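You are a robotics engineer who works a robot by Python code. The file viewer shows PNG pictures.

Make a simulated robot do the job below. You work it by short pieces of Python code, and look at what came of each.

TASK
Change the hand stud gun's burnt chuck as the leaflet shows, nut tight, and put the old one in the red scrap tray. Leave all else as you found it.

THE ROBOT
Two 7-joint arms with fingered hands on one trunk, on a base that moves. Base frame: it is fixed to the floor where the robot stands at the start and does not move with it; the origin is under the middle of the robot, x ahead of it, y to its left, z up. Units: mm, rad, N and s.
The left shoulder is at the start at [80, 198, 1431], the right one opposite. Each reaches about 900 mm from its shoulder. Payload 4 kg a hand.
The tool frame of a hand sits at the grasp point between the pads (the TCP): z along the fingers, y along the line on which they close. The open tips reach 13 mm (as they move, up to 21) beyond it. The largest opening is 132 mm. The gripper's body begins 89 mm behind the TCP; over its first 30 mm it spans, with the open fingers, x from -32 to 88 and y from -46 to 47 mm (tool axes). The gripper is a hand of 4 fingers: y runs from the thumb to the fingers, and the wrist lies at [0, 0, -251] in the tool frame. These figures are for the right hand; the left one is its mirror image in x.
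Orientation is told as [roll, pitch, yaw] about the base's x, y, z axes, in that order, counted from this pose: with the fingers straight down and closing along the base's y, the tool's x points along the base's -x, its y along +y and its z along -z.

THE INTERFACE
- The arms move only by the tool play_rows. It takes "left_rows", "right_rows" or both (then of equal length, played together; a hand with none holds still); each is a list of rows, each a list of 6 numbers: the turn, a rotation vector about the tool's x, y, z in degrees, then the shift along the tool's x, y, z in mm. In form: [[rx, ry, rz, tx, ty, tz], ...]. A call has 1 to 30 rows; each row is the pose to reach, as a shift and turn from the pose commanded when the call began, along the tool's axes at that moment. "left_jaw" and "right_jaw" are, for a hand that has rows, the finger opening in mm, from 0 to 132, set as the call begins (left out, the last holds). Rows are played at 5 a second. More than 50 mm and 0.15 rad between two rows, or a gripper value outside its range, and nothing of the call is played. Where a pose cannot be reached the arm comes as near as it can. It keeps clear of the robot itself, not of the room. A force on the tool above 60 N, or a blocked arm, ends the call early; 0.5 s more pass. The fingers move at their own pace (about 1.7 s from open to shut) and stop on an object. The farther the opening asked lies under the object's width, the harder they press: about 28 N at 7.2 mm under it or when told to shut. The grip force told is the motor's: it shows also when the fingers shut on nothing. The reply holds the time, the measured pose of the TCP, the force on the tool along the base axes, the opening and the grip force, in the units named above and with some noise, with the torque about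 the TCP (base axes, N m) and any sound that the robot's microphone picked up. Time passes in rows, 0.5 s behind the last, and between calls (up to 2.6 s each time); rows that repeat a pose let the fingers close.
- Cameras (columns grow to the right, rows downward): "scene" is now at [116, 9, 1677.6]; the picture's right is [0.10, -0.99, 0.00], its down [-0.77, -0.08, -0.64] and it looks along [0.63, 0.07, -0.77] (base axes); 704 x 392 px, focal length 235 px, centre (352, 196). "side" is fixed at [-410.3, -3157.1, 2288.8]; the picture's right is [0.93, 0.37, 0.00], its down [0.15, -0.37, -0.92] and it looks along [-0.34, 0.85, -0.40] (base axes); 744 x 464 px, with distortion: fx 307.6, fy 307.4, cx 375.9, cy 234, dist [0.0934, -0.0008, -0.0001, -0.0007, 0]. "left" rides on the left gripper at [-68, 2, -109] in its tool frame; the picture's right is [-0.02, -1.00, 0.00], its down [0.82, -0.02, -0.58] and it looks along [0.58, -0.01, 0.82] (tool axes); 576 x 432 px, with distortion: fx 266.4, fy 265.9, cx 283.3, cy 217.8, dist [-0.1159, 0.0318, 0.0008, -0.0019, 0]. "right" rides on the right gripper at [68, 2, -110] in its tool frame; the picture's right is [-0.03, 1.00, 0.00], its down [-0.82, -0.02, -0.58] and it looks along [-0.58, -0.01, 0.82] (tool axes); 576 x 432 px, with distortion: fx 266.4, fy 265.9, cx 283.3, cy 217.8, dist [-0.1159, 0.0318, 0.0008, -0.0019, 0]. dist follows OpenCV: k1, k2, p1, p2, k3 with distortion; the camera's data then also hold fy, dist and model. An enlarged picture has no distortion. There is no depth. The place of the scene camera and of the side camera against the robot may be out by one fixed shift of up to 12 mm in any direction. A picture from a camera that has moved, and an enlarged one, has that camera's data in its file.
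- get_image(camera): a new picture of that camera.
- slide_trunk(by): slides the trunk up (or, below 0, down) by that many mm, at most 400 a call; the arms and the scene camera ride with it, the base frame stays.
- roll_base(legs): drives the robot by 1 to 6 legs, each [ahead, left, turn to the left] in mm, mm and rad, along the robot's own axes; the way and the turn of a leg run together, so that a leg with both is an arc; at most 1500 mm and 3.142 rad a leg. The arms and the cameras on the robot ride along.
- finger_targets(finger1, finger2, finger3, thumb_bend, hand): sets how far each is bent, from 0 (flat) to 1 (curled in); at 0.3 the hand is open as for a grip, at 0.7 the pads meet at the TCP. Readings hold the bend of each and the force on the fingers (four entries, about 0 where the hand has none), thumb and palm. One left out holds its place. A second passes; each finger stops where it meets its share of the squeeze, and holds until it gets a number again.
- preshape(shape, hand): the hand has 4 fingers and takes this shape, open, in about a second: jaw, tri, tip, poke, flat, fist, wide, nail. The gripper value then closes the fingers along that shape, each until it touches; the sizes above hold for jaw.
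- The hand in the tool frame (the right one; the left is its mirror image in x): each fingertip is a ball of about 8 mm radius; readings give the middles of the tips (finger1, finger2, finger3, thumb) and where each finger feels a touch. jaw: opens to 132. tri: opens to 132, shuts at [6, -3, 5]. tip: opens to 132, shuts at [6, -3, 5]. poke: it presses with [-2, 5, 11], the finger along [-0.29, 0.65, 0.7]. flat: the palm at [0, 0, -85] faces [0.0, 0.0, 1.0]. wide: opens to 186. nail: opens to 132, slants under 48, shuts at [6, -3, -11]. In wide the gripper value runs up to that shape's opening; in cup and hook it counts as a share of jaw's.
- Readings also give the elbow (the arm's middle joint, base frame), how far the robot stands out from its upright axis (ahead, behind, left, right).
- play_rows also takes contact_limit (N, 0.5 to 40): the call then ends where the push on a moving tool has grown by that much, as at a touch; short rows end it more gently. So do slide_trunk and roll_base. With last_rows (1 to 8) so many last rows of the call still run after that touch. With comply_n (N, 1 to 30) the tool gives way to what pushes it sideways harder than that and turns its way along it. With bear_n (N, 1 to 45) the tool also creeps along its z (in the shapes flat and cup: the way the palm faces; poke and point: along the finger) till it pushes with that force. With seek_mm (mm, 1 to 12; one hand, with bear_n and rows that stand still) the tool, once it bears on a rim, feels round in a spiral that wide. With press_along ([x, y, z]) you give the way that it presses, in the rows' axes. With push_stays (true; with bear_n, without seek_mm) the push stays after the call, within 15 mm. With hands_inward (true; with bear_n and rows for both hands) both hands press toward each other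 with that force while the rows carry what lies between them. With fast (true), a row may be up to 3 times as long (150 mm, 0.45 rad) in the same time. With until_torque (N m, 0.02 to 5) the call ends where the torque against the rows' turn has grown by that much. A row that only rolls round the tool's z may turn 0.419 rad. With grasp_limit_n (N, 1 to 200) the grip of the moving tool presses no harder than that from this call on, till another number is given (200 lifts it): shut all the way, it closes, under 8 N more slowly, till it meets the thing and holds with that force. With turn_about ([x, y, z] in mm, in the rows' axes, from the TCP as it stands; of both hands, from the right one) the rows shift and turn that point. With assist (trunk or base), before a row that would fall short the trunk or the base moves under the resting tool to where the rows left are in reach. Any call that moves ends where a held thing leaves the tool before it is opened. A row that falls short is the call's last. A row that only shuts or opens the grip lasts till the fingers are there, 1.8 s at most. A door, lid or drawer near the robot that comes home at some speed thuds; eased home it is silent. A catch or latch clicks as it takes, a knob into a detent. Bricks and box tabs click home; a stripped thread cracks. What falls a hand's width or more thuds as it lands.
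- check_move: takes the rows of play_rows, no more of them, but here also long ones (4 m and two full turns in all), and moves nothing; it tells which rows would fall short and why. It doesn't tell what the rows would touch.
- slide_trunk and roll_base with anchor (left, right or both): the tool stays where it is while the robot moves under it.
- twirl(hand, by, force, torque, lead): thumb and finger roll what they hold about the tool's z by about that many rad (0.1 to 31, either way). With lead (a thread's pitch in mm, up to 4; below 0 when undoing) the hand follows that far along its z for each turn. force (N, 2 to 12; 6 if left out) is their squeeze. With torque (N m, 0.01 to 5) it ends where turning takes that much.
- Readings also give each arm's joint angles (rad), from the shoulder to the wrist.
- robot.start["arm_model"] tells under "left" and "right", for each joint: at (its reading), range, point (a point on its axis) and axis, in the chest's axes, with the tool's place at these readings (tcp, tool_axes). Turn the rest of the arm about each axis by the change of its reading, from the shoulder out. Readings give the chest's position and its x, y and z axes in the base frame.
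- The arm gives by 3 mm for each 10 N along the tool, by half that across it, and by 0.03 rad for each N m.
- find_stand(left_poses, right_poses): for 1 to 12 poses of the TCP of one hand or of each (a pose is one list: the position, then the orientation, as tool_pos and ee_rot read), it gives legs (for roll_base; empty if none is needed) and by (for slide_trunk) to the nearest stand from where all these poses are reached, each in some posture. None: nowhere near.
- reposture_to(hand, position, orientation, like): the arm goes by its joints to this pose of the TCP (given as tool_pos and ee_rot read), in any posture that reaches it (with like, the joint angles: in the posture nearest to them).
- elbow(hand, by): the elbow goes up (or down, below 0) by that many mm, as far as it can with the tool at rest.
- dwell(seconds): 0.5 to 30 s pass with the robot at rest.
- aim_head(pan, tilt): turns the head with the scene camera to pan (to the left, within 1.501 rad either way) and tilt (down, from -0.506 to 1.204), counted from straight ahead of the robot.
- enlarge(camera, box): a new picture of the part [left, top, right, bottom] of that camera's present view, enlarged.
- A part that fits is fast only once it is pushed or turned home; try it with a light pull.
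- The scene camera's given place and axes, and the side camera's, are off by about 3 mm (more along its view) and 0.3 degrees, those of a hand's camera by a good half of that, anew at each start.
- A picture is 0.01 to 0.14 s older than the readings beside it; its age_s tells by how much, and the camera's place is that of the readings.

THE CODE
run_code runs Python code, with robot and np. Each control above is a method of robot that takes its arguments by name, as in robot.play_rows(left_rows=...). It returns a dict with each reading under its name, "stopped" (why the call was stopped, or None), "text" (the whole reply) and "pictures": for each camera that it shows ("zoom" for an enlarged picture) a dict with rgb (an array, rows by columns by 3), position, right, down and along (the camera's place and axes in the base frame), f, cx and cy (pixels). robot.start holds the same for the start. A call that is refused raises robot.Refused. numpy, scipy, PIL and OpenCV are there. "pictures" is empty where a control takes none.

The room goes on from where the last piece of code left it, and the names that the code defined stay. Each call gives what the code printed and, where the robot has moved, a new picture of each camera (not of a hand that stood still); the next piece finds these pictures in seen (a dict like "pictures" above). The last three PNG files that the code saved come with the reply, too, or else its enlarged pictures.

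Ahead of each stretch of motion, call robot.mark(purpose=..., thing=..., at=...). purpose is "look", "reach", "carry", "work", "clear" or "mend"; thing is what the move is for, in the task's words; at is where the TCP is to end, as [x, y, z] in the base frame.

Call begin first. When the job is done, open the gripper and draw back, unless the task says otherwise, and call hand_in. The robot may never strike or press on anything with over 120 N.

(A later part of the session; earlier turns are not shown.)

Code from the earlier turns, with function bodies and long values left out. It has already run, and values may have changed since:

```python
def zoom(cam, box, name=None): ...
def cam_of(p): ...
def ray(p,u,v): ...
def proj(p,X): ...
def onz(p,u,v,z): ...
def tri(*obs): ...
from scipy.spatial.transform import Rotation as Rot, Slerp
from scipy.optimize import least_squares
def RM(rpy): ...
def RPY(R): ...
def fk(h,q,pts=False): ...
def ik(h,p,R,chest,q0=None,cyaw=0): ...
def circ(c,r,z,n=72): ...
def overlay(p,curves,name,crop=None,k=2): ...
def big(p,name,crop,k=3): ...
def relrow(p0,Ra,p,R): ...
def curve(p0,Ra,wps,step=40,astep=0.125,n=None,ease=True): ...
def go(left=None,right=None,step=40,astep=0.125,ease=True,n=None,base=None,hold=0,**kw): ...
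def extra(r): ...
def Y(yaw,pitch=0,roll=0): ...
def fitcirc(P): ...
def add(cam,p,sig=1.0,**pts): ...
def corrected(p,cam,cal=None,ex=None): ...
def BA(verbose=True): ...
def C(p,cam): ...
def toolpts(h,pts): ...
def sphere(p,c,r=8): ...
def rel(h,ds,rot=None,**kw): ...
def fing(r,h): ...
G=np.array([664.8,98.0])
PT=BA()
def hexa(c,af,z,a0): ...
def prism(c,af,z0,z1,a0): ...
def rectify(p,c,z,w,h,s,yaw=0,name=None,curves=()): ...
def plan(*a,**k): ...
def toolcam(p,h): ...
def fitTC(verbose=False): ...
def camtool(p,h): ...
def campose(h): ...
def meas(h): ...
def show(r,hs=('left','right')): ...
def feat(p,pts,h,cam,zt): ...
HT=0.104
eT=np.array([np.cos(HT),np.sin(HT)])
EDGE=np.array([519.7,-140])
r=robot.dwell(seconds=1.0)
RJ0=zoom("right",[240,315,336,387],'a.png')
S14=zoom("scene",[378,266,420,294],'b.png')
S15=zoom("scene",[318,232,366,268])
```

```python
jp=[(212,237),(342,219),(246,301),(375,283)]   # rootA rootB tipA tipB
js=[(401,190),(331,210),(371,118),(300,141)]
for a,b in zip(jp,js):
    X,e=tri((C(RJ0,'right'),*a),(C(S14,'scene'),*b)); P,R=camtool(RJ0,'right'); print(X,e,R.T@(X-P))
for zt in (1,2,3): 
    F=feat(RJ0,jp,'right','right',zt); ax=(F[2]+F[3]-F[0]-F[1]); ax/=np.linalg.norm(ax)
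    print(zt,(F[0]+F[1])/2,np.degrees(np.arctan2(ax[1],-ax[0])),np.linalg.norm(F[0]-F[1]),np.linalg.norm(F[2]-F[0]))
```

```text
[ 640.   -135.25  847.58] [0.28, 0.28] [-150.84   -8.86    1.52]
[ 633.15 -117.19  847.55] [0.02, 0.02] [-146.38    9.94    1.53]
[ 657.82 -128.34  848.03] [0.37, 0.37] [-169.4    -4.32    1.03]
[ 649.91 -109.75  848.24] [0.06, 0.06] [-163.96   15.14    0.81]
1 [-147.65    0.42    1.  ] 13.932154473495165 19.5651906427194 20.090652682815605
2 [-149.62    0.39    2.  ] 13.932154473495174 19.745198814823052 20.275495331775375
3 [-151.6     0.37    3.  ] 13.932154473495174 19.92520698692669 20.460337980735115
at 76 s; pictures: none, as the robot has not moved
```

```python
JC=np.array([-155.0,2.0,5.0]); JA=np.radians(14.0)
G=np.array([665.0,98.8]); ZN=1001.
def sp_pose(phi,back,z=ZN,lat=0,JC_=None):
    R=Y(phi-JA); u=np.array([np.cos(phi),np.sin(phi),0]); v=np.array([-np.sin(phi),np.cos(phi),0])
    return np.r_[G,z]-back*u+lat*v-R@(JC if JC_ is None else JC_),R
PHI=np.radians(66.3)
Pst,Rst=sp_pose(PHI,30); print(Pst)
robot.mark(purpose="carry",thing="spanner",at=[float(x) for x in sp_pose(PHI,0)[0]])
P,R=meas('right')
wp=[([P[0],P[1],875],R),([497,-142,950],Y(0.22)),([535,-95,1000],Y(0.75)),(Pst,Rst)]
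r=go(right=wp,step=28,astep=0.09); fing(r,'right')
RJ1=zoom("right",[225,305,351,400],'a.png')
S16=zoom("scene",[318,232,366,268],'b.png')
D16=zoom("side",[600,240,640,272],'c.png')
```

```text
[ 559.74  -52.53 1006.  ]
stopped: None t 78.7
right pos [557.9, -50.8, 1007.4] rot [-0.005, 0.002, 0.917] F [0.1, 0.9, -2.0] M [-0.12, 0.07, 0.05] open 12.7 grip 28.0
   avg-pose [ 558.97  -50.9  1007.34] [-0.006, 0.0012, 0.9167] meanF None
  >> right joints allow a turn about the tool's z of: [3.142, -3.316]
 tips [[18.2, 5.2, 1.5], [-18.7, 6.8, 2.0], [-18.2, -12.1, 5.4], [16.7, -4.6, -0.3]] ff [0.0, 47.8, 24.7, 0.1, 0.1, 0.0] {'right_touch': [None, [-17.7, 5.6, 9.0], [-15.5, -10.9, 12.3], None]}
at 79 s; pictures: scene, right, side, a.png, b.png, c.png
```

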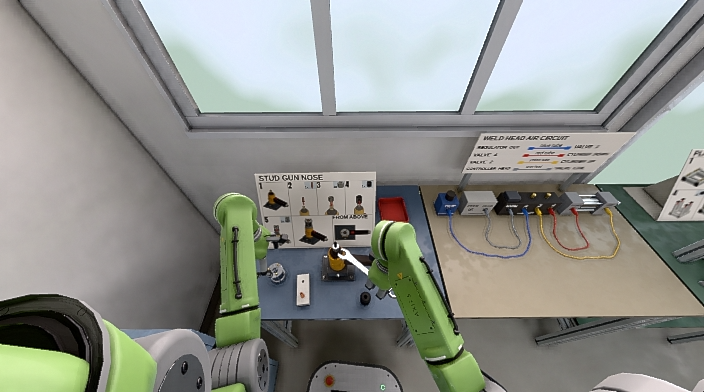

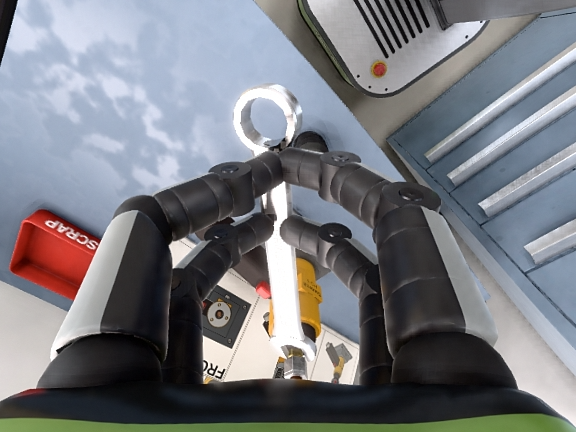

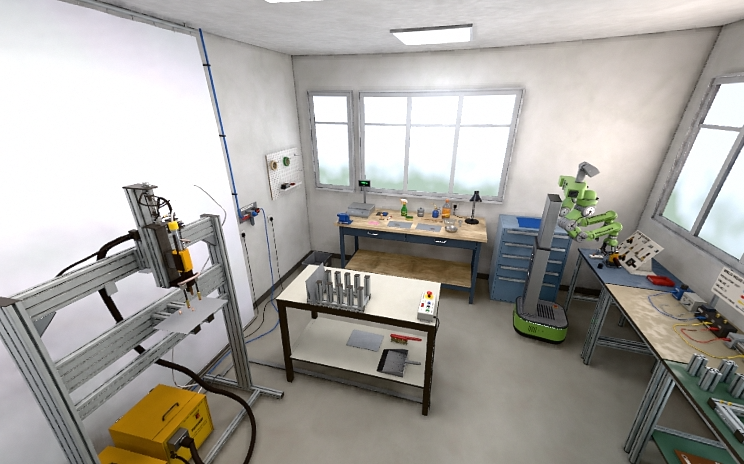

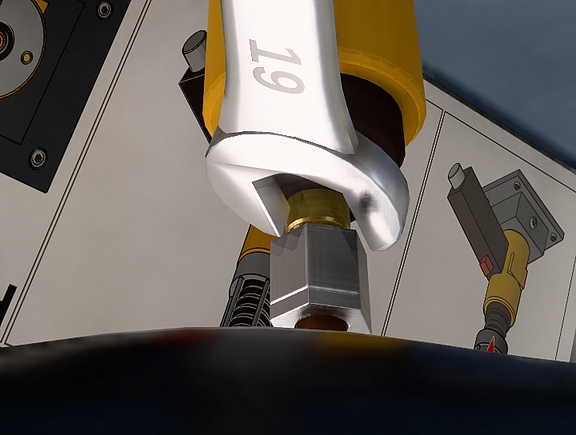

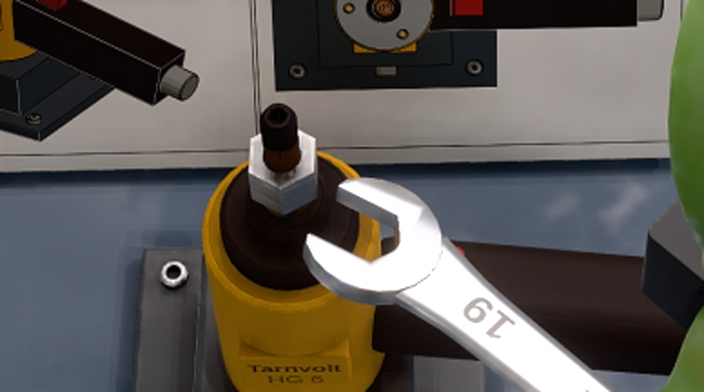

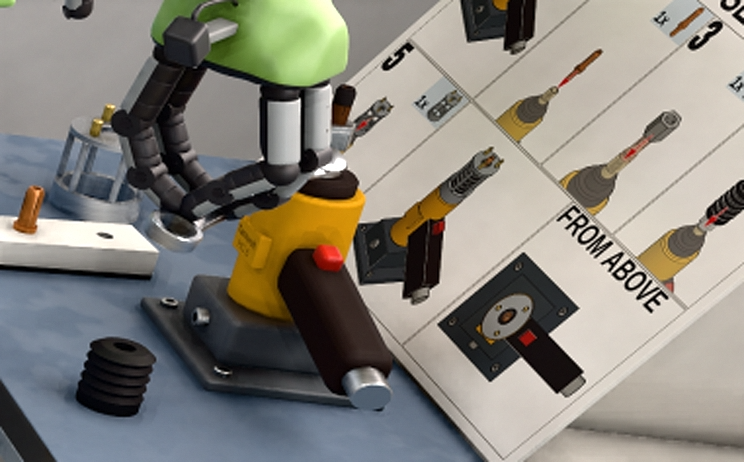

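```python
robot.mark(purpose="mend",thing="spanner",at=[565,-160,875])
wp=[([558,-95,1003],Y(0.66)),([562,-140,965],Y(0.33)),([565,-160,915],Y(0.2)),([565,-160,878],Y(0.15))]
r=go(right=wp,step=27,astep=0.11); fing(r,'right')
RJ2=zoom("right",[170,70,400,380],'a.png')
D17=zoom("side",[596,256,646,292],'c.png')
```

```text
stopped: None t 81.2
right pos [566.4, -161.7, 876.5] rot [0.01, 0.004, 0.149] F [0.4, 0.4, -1.8] M [-0.02, 0.09, -0.03] open 12.6 grip 27.9
   avg-pose [ 566.48 -161.97  876.9 ] [0.0098, 0.0034, 0.1501] meanF None
  >> right joints allow a turn about the tool's z of: [2.094, -4.014]
 tips [[18.2, 5.2, 1.5], [-18.7, 6.8, 2.0], [-18.2, -12.1, 5.4], [16.7, -4.6, -0.3]] ff [0.0, 47.8, 24.2, 0.1, 0.1, 0.0] {'right_touch': [None, [-18.4, 4.8, 8.1], [-15.7, -10.9, 13.6], None]}
at 81 s; pictures: scene, right, side, a.png, c.png
```

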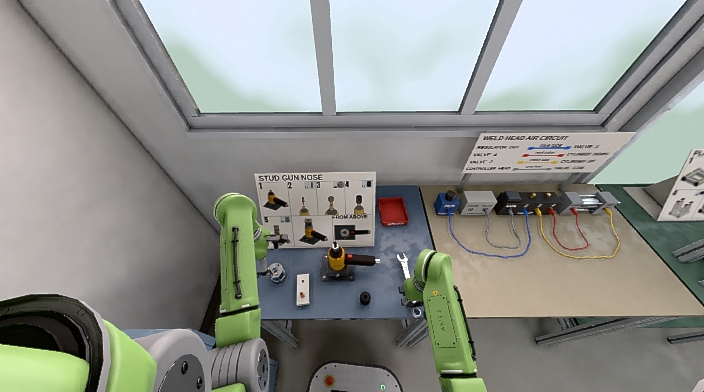

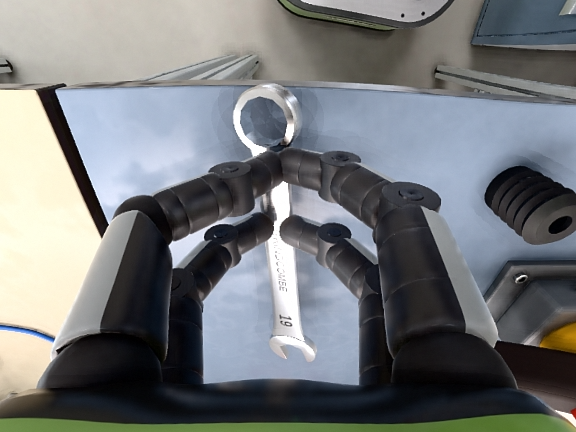

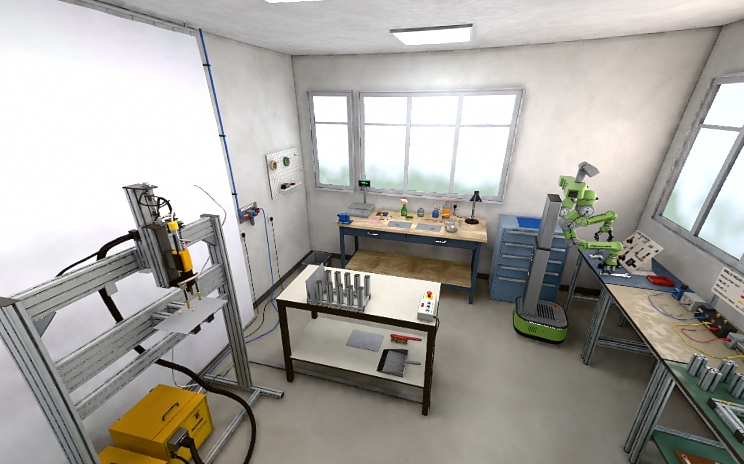

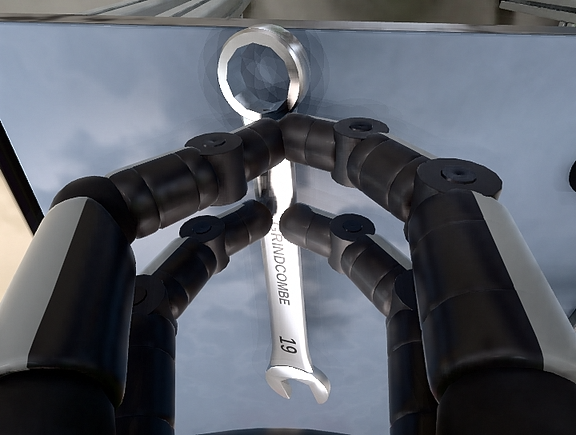

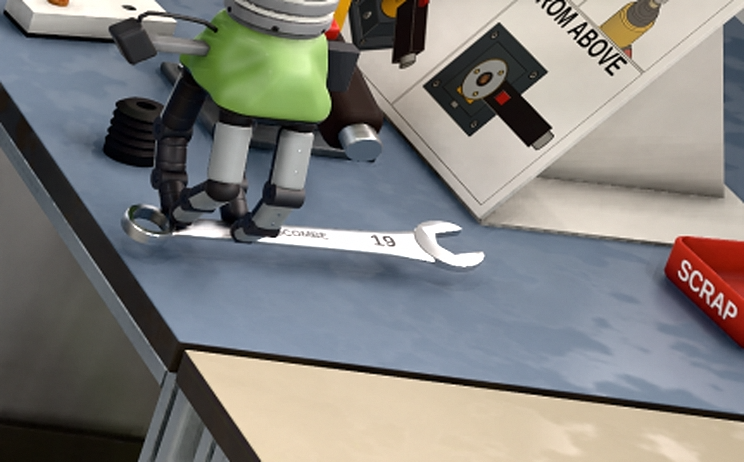

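```python
RJ3=zoom("right",[240,315,336,387],'a.png')
S17=zoom("scene",[384,246,426,274],'b.png')
S18=zoom("scene",[392,296,440,326],'c.png')
```

```text
at 81 s; pictures: a.png, b.png, c.png
```

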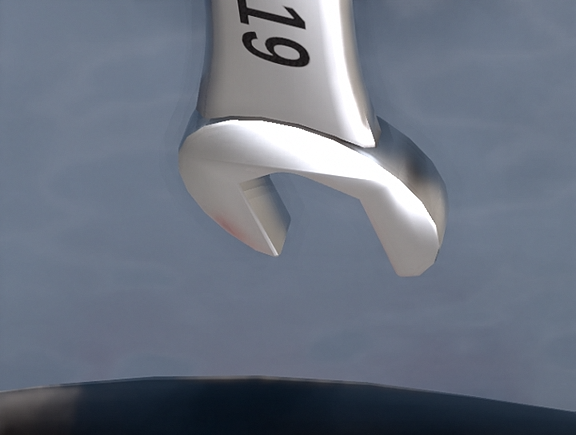

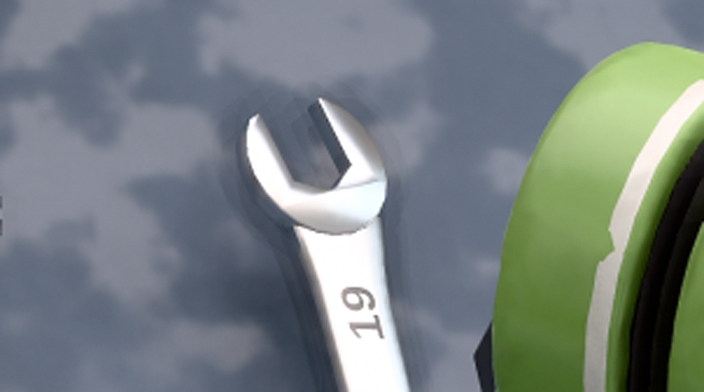

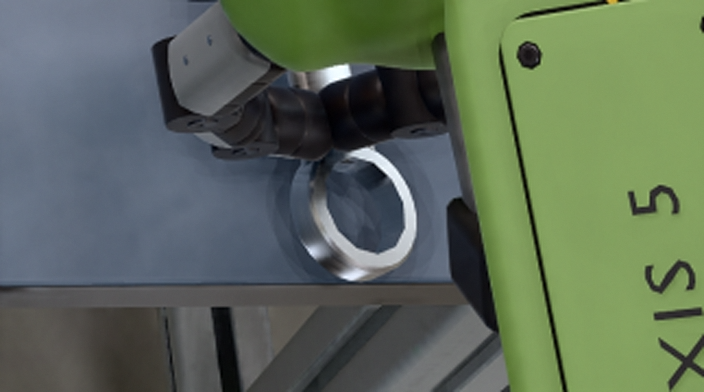

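```python
P,R=camtool(RJ3,'right')
jp=[(238,182),(359,198),(276,255),(397,274)]
js=[(351,165),(292,181),(321,99),(258,114)]
for a,b in zip(jp,js):
    X,e=tri((C(RJ3,'right'),*a),(C(S17,'scene'),*b)); print(X,e,R.T@(X-P))
X,e=tri((C(RJ2,'right'),252,70),(C(S18,'scene'),364,207),(C(D17,'side'),148,216)); print('ring',X,e,R.T@(X-P))
```

```text
[ 714.25 -144.28  868.06] [0.8, 0.8] [-148.72   -4.57    8.8 ]
[ 705.5  -127.69  874.11] [0.84, 0.84] [-142.55   13.21    2.93]
[ 731.17 -136.55  870.22] [0.52, 0.52] [-166.61    0.55    6.64]
[ 722.53 -119.14  876.17] [0.88, 0.88] [-160.68   19.11    0.88]
ring [ 529.59 -173.54  872.43] [2.22, 2.68, 1.53] [38.25 -5.66  4.92]
at 81 s; pictures: none, as the robot has not moved
```

```python
vT=np.array([-np.sin(HT),np.cos(HT)])
T3=EDGE+(116-151)*eT-4*vT
r=go(right=[([T3[0],T3[1],868],Y(0.056))],step=24)
r=rel('right',[[0,0,-z] for z in (3,5,7,9,11,13,15)],contact_limit=1.5); fing(r,'right')
RJ4=zoom("right",[170,70,400,380],'a.png')
D18=zoom("side",[586,262,636,298],'c.png')
```

```text
stopped: None t 82.8
right pos [483.8, -146.4, 867.6] rot [-0.005, -0.004, 0.061] F [-0.5, -0.4, -1.8] M [-0.01, 0.13, -0.01] open 12.6 grip 27.4
   avg-pose [ 483.72 -147.19  867.63] [-0.0049, -0.0039, 0.0606] meanF None
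  >> right joints allow a turn about the tool's z of: [1.92, -4.189]
stopped: stopped in row 7 (right hand): the force on the tool changed by as much as was asked; the commanded pose now lies on the row's line, as far along as the tool got t 84.8
right pos [484.8, -147.1, 856.9] rot [-0.005, -0.004, 0.061] F [0.5, -0.2, -0.8] M [-0.03, 0.14, -0.01] open 11.9 grip 28.3
   avg-pose [ 484.16 -147.82  857.08] [-0.0047, -0.0038, 0.0613] meanF None
  >> right joints allow a turn about the tool's z of: [1.92, -4.189]
  >> stopped in row 7 (right hand): the force on the tool changed by as much as was asked; the commanded pose now lies on the row's line, as far along as the tool got
 tips [[18.2, 5.2, 1.5], [-18.7, 6.8, 2.0], [-18.2, -12.1, 5.4], [16.7, -4.6, -0.3]] ff [0.0, 45.4, 24.5, 0.0, 0.1, 0.0] {'right_touch': [None, [-18.9, 5.4, 8.6], [-16.2, -11.4, 13.3], None]}
at 85 s; pictures: scene, right, side, a.png, c.png
```

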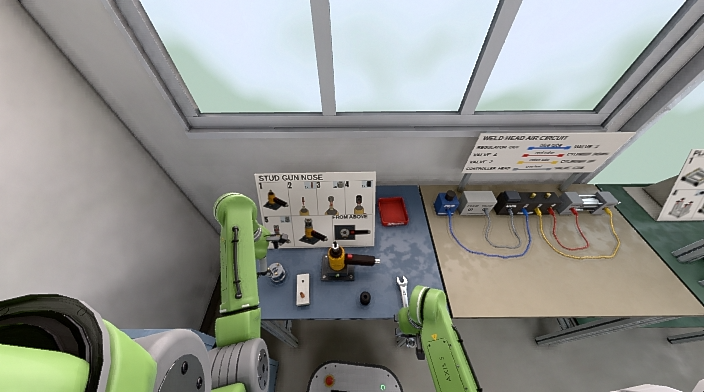

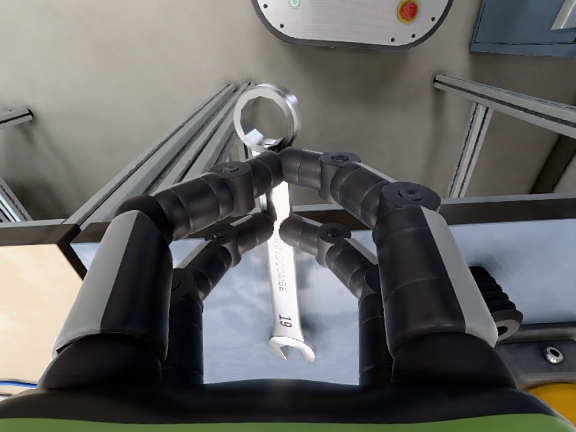

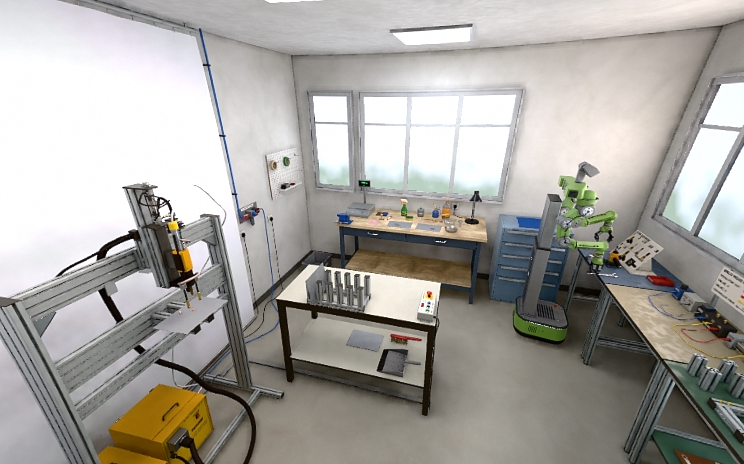

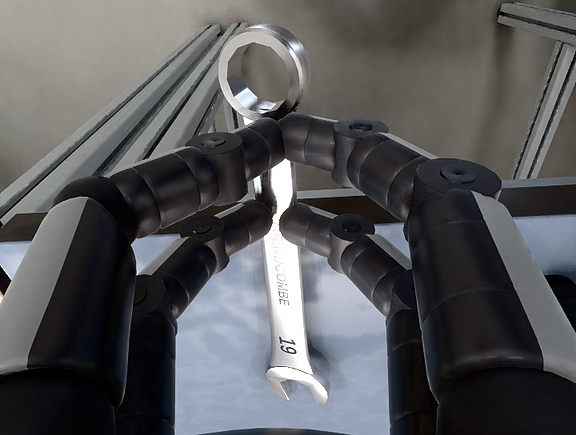

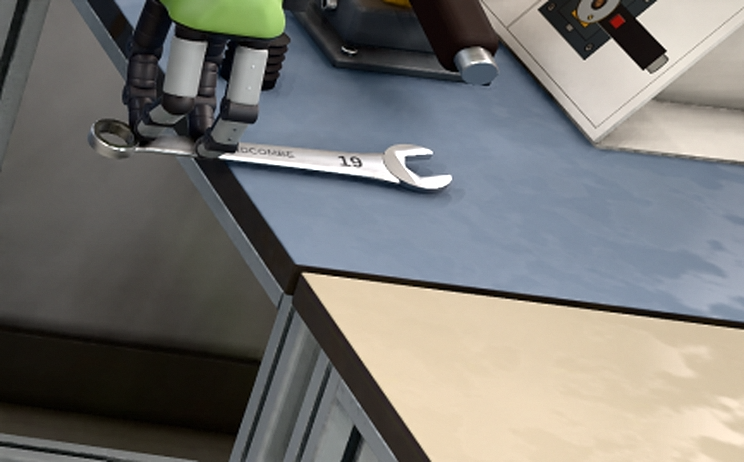

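```python
r=rel('right',[[0,0,-1.5]]*3,right_jaw=40); fing(r,'right')
RJ5=zoom("right",[170,70,400,380],'a.png')
```

```text
stopped: None t 85.7
right pos [484.2, -146.9, 857.9] rot [-0.005, -0.006, 0.061] F [0.1, 0.2, -0.6] M [-0.02, -0.01, 0.04] open 41.3 grip 0.1
   avg-pose [ 483.3  -147.45  857.58] [-0.0046, -0.0057, 0.0615] meanF [-0.07, 0.18, -0.64]
  >> right joints allow a turn about the tool's z of: [1.92, -4.189]
 tips [[17.5, 29.0, 5.0], [-18.2, 29.6, 5.3], [-18.2, -27.7, 4.6], [18.0, -28.1, 5.2]] ff [0.0, 0.1, 0.1, 0.1, 0.1, 0.1] {}
at 86 s; pictures: scene, right, side, a.png
```

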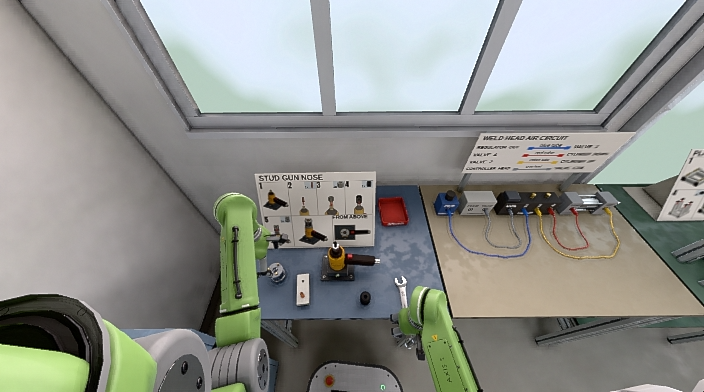

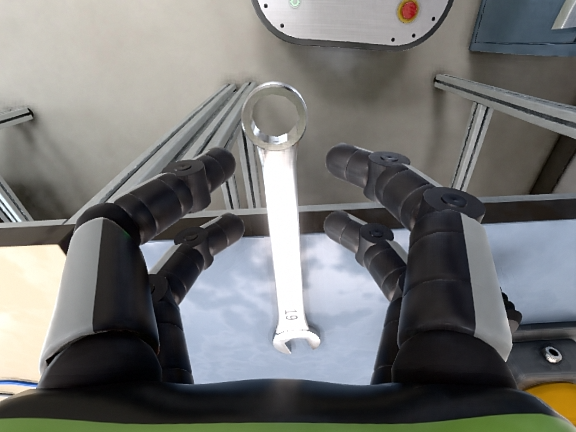

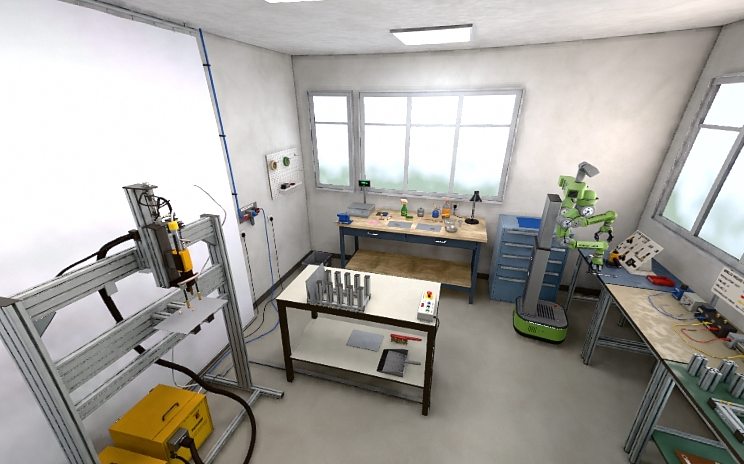

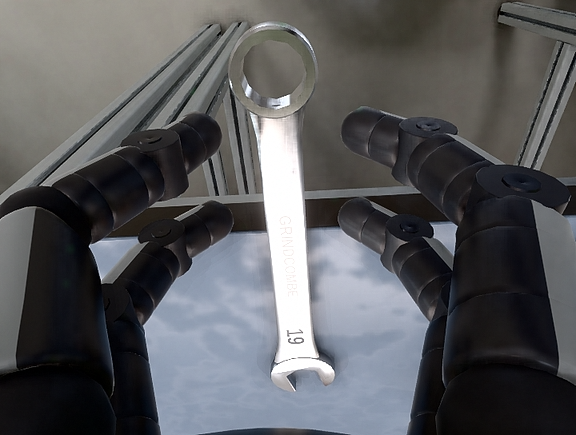

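```python
RJ6=zoom("right",[245,305,341,377],'a.png')
RJ7=zoom("right",[215,75,335,165],'b.png')
S19=zoom("scene",[380,266,422,294],'c.png')
P,R=meas('right')
def w(p,cam,pts,z): return np.array([onz(C(p,cam),u,v,z) for u,v in pts])
print(w(RJ5,'right',[(273,66)],848.2), w(RJ5,'right',[(259,150),(300,150),(268,250),(307,250),(274,320),(312,320)],845.5))
```

```text
[[ 443.37 -151.76  848.2 ]] [[ 474.26 -156.51  845.5 ]
 [ 473.66 -141.19  845.5 ]
 [ 524.61 -152.64  845.5 ]
 [ 523.89 -134.8   845.5 ]
 [ 575.79 -148.87  845.5 ]
 [ 574.93 -128.25  845.5 ]]
at 86 s; pictures: a.png, b.png, c.png
```

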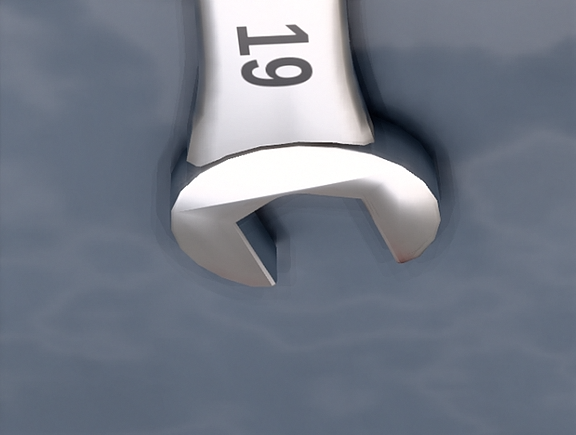

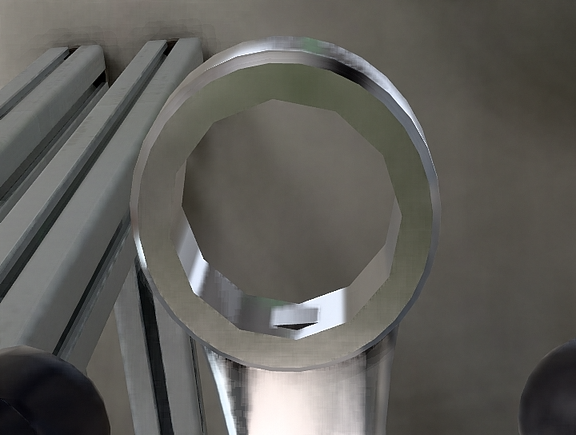

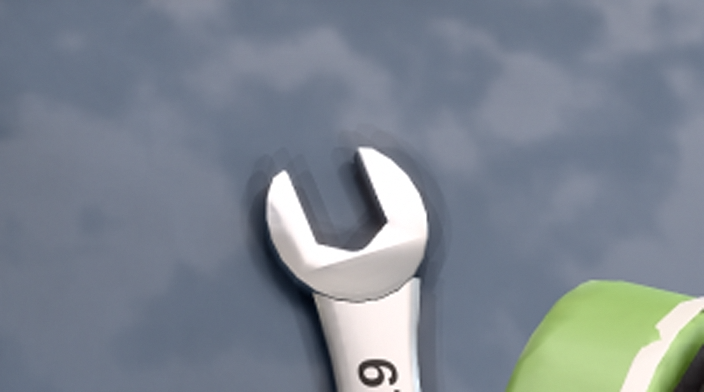

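```python
robot.mark(purpose="reach",thing="spanner",at=[489,-148,847])
r=go(right=[([489.2,-147.8,847],Y(0.101))],step=6,right_jaw=28)
RJ8=zoom("right",[170,70,400,380],'b.png')
print(feat(RJ8,[(288,200)],'right','right',2))
```

```text
stopped: None t 87.0
right pos [489.9, -146.9, 846.9] rot [0.001, 0.001, 0.094] F [-0.2, 0.0, -0.4] M [-0.01, 0.01, 0.01] open 29.2 grip 0.0
   avg-pose [ 489.21 -146.93  846.43] [0.0002, 0.0022, 0.0942] meanF None
  >> right joints allow a turn about the tool's z of: [1.92, -4.189]
[[-7.54  2.51  2.  ]]
at 87 s; pictures: scene, right, side, b.png
```

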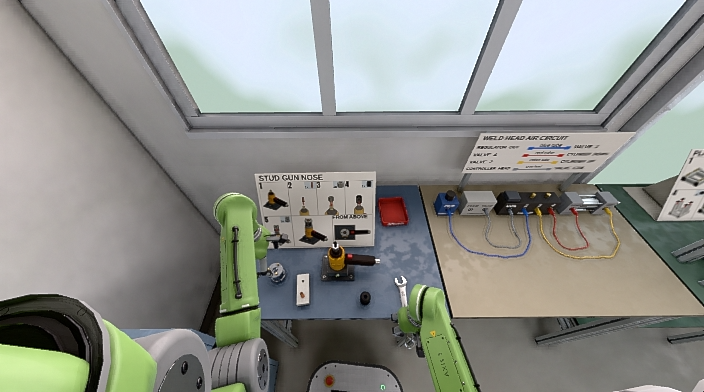

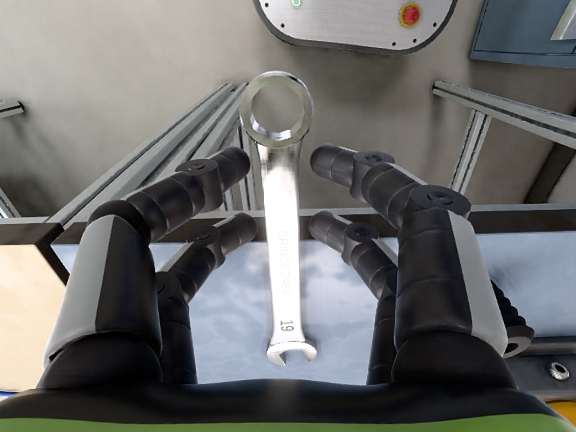

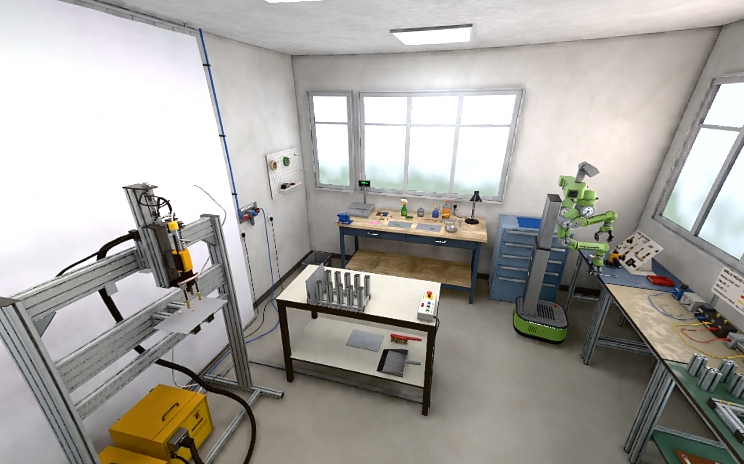

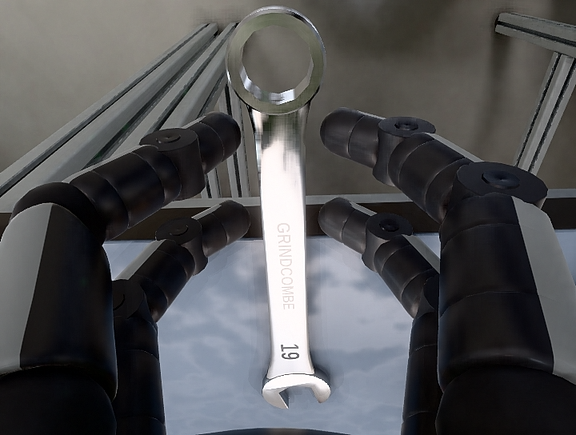

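```python
r=rel('right',[[0,0,0.3]]*6,right_jaw=0,grasp_limit_n=12); fing(r,'right')
SP_EDGE=meas('right')
RJ9=zoom("right",[240,315,336,387],'b.png')
robot.mark(purpose="carry",thing="spanner",at=[565,-20,1005])
r=rel('right',[[0,0,z] for z in (2,6,12,20,26)]); fing(r,'right')
RJ10=zoom("right",[240,315,336,387],'a.png')
```

```text
stopped: None t 88.7
right pos [489.9, -146.5, 846.8] rot [0.001, 0.001, 0.094] F [-1.0, 0.3, -0.1] M [-0.02, 0.01, 0.0] open 13.3 grip 11.7
   avg-pose [ 489.46 -146.65  846.53] [0.0001, 0.0022, 0.094] meanF [-0.4, -0.07, 0.06]
  >> right joints allow a turn about the tool's z of: [1.92, -4.189]
 tips [[18.2, 13.7, 5.1], [-17.9, 13.6, 4.1], [-17.9, -13.5, 4.9], [18.1, -14.4, 5.4]] ff [10.5, 11.0, 10.9, 0.1, 10.6, 0.1] {'right_touch': [[17.9, 8.0, 5.0], [-19.4, 9.5, 5.3], [-17.9, -8.9, 4.8], [17.8, -9.1, 4.8]]}
stopped: None t 90.1
right pos [489.5, -146.1, 872.3] rot [0.001, 0.003, 0.094] F [-0.2, -0.7, -1.8] M [-0.02, 0.1, 0.01] open 13.4 grip 12.5
   avg-pose [ 488.92 -146.98  872.6 ] [-0.0001, 0.0045, 0.0949] meanF None
  >> right joints allow a turn about the tool's z of: [1.92, -4.189]
 tips [[18.2, 13.7, 5.1], [-17.9, 13.6, 4.1], [-17.9, -13.5, 4.9], [18.1, -14.4, 5.4]] ff [11.1, 10.7, 10.8, 0.0, 11.1, 0.0] {'right_touch': [[17.7, 8.2, 4.9], [-17.9, 8.5, 5.5], [-17.8, -8.9, 5.4], [17.7, -9.6, 4.9]]}
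at 90 s; pictures: scene, right, side, b.png, a.png
```

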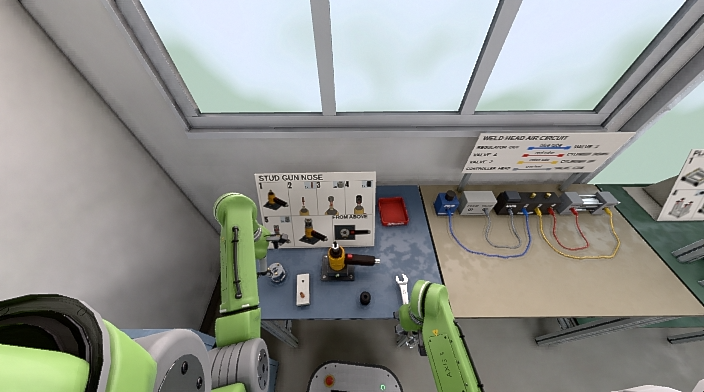

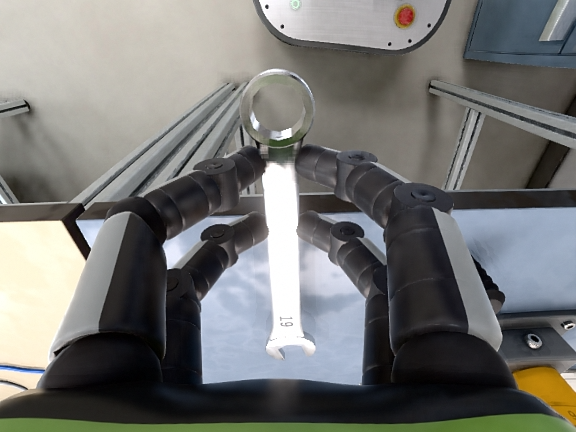

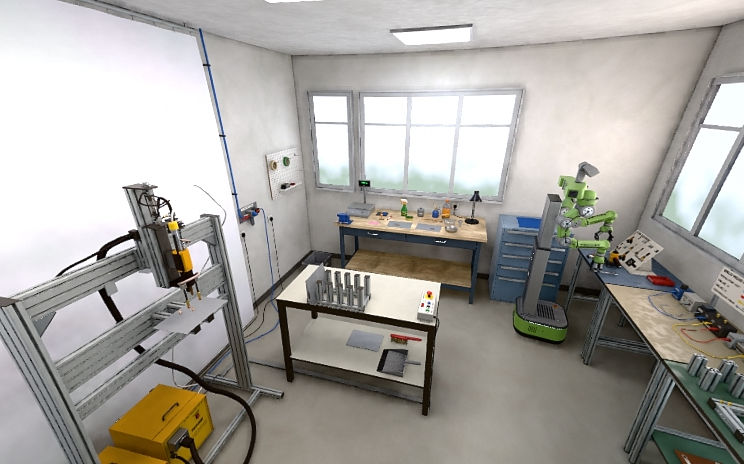

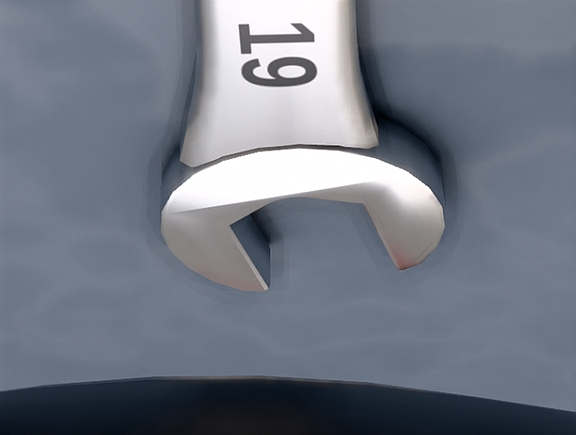

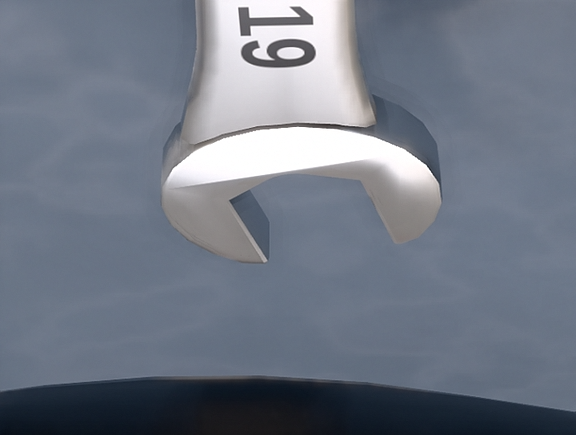

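```python
F=feat(RJ9,[(230,224),(365,204),(266,289),(399,269)],'right','right',-1.0); print(F)
def jawfit(p,pts,dist):
    """jaw top corners in tool frame, with root midpoint at given distance from the grip"""
    best=None
    for zt in np.arange(-6,14,0.1):
        F=feat(p,pts,'right','right',zt); m=(F[0]+F[1])/2
        e=abs(-m[0]-dist)
        if best is None or e<best[0]: best=(e,zt,F)
    F=best[2]; ax=(F[2]+F[3]-F[0]-F[1]); ax/=np.linalg.norm(ax)
    m=(F[0]+F[1])/2
    print('root mid',m,'axis',np.degrees(np.arctan2(ax[1],-ax[0])).round(2),'gap',np.linalg.norm(F[0]-F[1]).round(2))
    return m+6.5*ax+[0,0,3.6],np.arctan2(ax[1],-ax[0])
DR=-(F[0,0]+F[1,0])/2
JC,JA=jawfit(RJ10,[(230,201),(361,180),(264,262),(394,244)],DR); print(JC)
PIT=np.arctan2(JC[2]-4.3,-JC[0]); print(np.degrees(PIT))
def sp_pose(phi,back,z=ZN,lat=0):
    R=Y(phi-JA)@Rot.from_rotvec([0,-PIT,0]).as_matrix(); u=np.array([np.cos(phi),np.sin(phi),0]); v=np.array([-np.sin(phi),np.cos(phi),0])
    return np.r_[G,z]-back*u+lat*v-R@JC,R
Pst,Rst=sp_pose(PHI,28); print(Pst,RPY(Rst),Rst@(JC-[0,0,4.3]))
```

```text
[[-142.39   -6.15   -1.  ]
 [-137.42   12.99   -1.  ]
 [-161.56   -1.43   -1.  ]
 [-156.02   18.33   -1.  ]]
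root mid [-139.97    3.21    2.4 ] axis 15.12 gap 19.54
[-146.24    4.9     6.  ]
0.6660072913244657
[ 565.86  -43.9  1005.3 ] [ 0.   -0.01  0.89] [ 87.86 117.02   0.  ]
at 90 s; pictures: none, as the robot has not moved
```

```python
wp=[([497,-143,935],Y(0.14)),([535,-100,998],Y(0.68)),(Pst,Rst)]
r=go(right=wp,step=26,astep=0.085); fing(r,'right')
RJ11=zoom("right",[240,315,336,387],'a.png')
S20=zoom("scene",[318,232,366,268],'b.png')
```

```text
stopped: None t 93.4
right pos [567.7, -44.3, 1007.1] rot [-0.003, -0.017, 0.896] F [0.8, -0.1, -1.5] M [-0.09, 0.04, -0.02] open 13.4 grip 11.6
   avg-pose [ 567.34  -44.57 1006.76] [-0.0037, -0.0165, 0.8961] meanF None
  >> right joints allow a turn about the tool's z of: [3.142, -3.316]
 tips [[18.2, 13.7, 5.1], [-17.9, 13.6, 4.1], [-17.9, -13.5, 4.9], [18.1, -14.4, 5.4]] ff [11.2, 10.8, 10.8, 0.0, 11.0, 0.0] {'right_touch': [[18.4, 8.5, 5.3], [-19.2, 8.2, 4.6], [-17.8, -8.8, 5.5], [18.8, -9.2, 5.3]]}
at 93 s; pictures: scene, right, side, a.png, b.png
```

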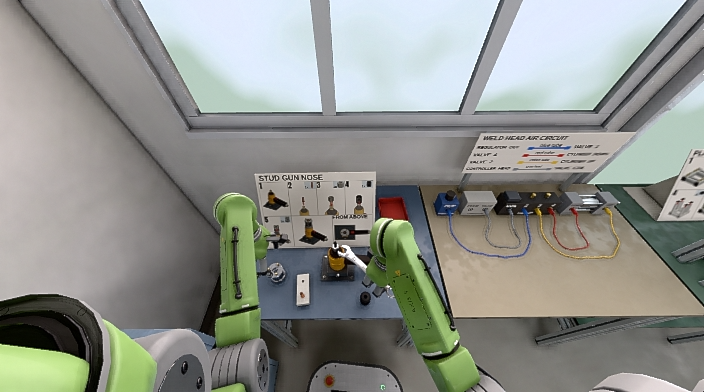

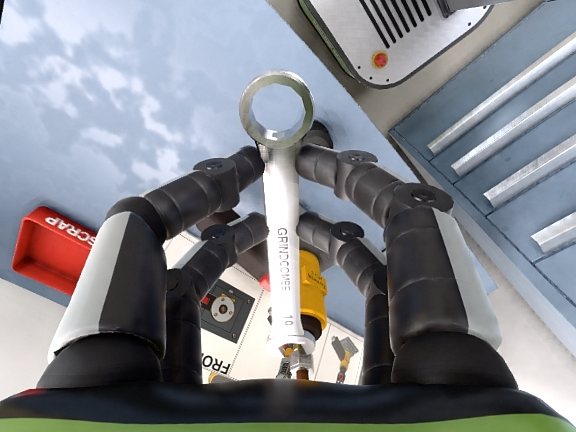

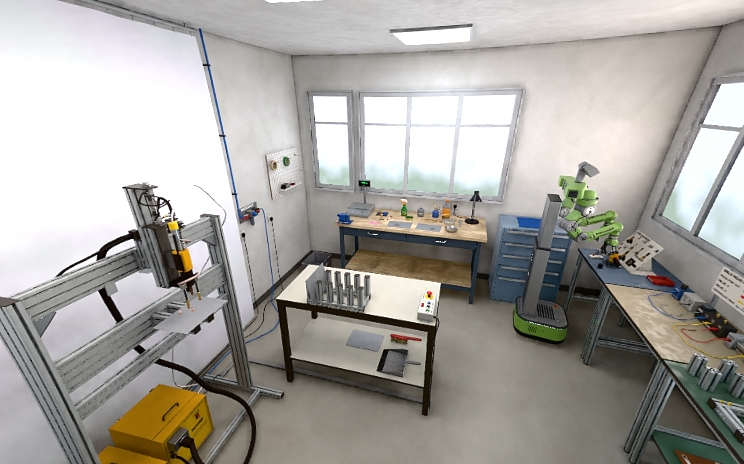

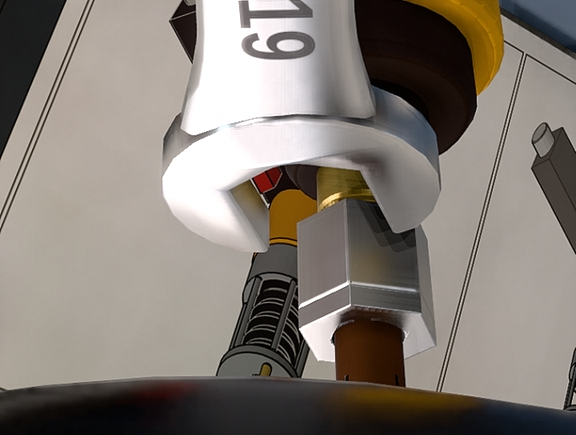

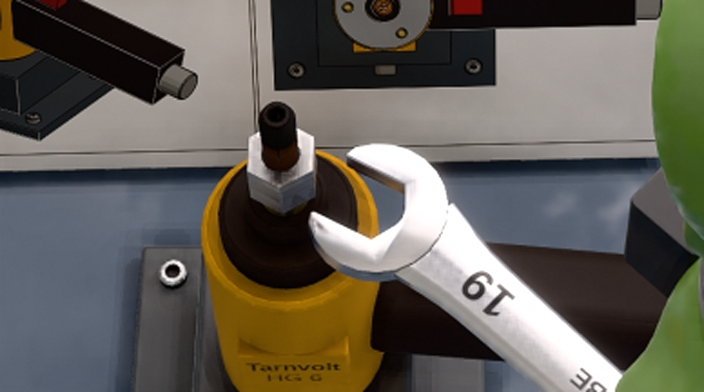

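```python
def tri2(pa,ca,A,pb,cb,B):
    out=[]
    for a,b in zip(A,B):
        X,e=tri((C(pa,ca),*a),(C(pb,cb),*b)); out.append(X); print('  ',X,e[0])
    return np.array(out)
def hexfit(X,ks):
    """corners X with indices ks (60 deg steps) -> centre, angle of corner 0, AF"""
    def f(x): 
        a=x[2]+np.array(ks)*np.pi/3; return (np.c_[x[0]+x[3]*np.cos(a),x[1]+x[3]*np.sin(a)]-X[:,:2]).ravel()
    d=X[0,:2]-G; s=least_squares(f,[G[0],G[1],np.arctan2(d[1],d[0])-ks[0]*np.pi/3,11]); return s.x[:2],s.x[2],s.x[3]*np.sqrt(3)
def jawgeom(J):
    ax=J[2]+J[3]-J[0]-J[1]; ax[2]=0; ax/=np.linalg.norm(ax); nrm=J[1]+J[3]-J[0]-J[2]
    m=(J[0]+J[1])/2; mid=J.mean(0)
    return m+6.5*ax,np.arctan2(ax[1],ax[0]),mid
J=tri2(RJ11,'right',[(230,190),(360,169),(265,251),(393,233)],S20,'scene',[(405,181),(371,237),(347,153),(311,213)])
N=tri2(RJ11,'right',[(299,326),(351,305),(421,313),(437,347)],S20,'scene',[(315,138),(314,172),(281,187),(249,172)])
nc,na,af=hexfit(N,[5,4,3,2]); jc,ja,jm=jawgeom(J)
print('nut',nc,np.degrees(na)%60,af,N[:,2].mean(),'jaw',jc,np.degrees(ja),J[:,2].mean())
u=np.array([np.cos(ja),np.sin(ja)]); v=np.array([-u[1],u[0]]); print('along',(nc-jc[:2])@u,'lat',(nc-jc[:2])@v)
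rectify(C(S20,'scene'),(660,85),J[:,2].mean(),70,70,12,0,'a.png',curves=[hexa(nc,19,J[:,2].mean(),np.degrees(na)),J[[2,0,1,3]]])
```

```text
[ 661.45   62.88 1004.55] 0.23
   [ 643.36   70.55 1004.4 ] 0.15
   [ 669.16   80.53 1004.31] 0.11
   [ 649.89   88.25 1004.42] 0.64
   [ 669.47   89.41 1011.91] 0.44
   [ 658.56   88.23 1012.33] 0.46
   [ 652.65   97.12 1012.3 ] 0.07
   [ 656.44  106.72 1012.83] 0.34
nut [663.03  98.12] 6.297515643542056 18.593004906284392 1012.3429022112332 jaw [ 654.83   72.75 1004.48] 68.04682888445052 1004.4229151321438
along 26.60066011517009 lat 1.8898923671081553
at 93 s; pictures: a.png
```

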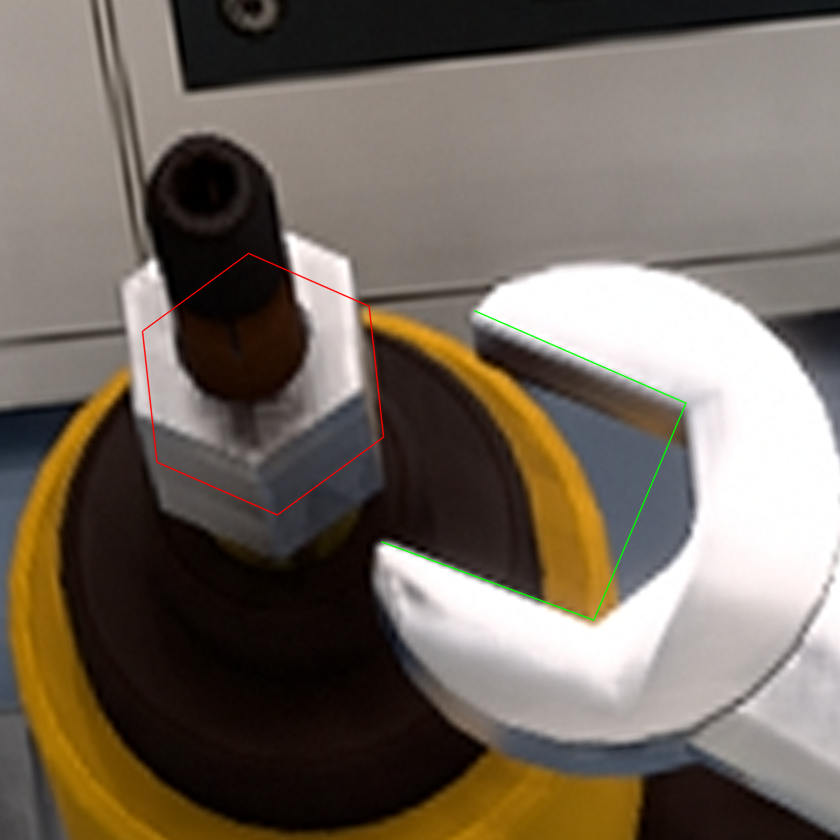

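```python
robot.mark(purpose="reach",thing="chuck nut",at=[576,-19,1011])
U=np.array([np.cos(PHI),np.sin(PHI),0]); V=np.array([-U[1],U[0],0]); Z=np.array([0,0,1.])
r=rel('right',[2*U+1.8*V+3*Z,5.5*U+2.6*V+4.5*Z]); fing(r,'right')
RJ12=zoom("right",[250,325,330,385],'a.png')
S21=zoom("scene",[318,232,366,268],'b.png')
```

```text
stopped: None t 94.1
right pos [566.4, -37.4, 1009.4] rot [-0.002, -0.017, 0.896] F [-0.3, -0.2, -2.2] M [-0.07, 0.04, 0.0] open 13.4 grip 12.0
   avg-pose [ 566.31  -38.36 1010.18] [-0.0022, -0.0169, 0.8953] meanF None
  >> right joints allow a turn about the tool's z of: [2.967, -3.316]
 tips [[18.2, 13.7, 5.1], [-17.9, 13.6, 4.1], [-17.9, -13.5, 4.9], [18.1, -14.4, 5.4]] ff [11.1, 10.7, 10.7, 0.0, 11.1, 0.0] {'right_touch': [[17.8, 8.1, 3.8], [-18.7, 8.1, 4.9], [-18.6, -8.9, 5.3], [18.5, -9.1, 4.7]]}
at 94 s; pictures: scene, right, side, a.png, b.png
```

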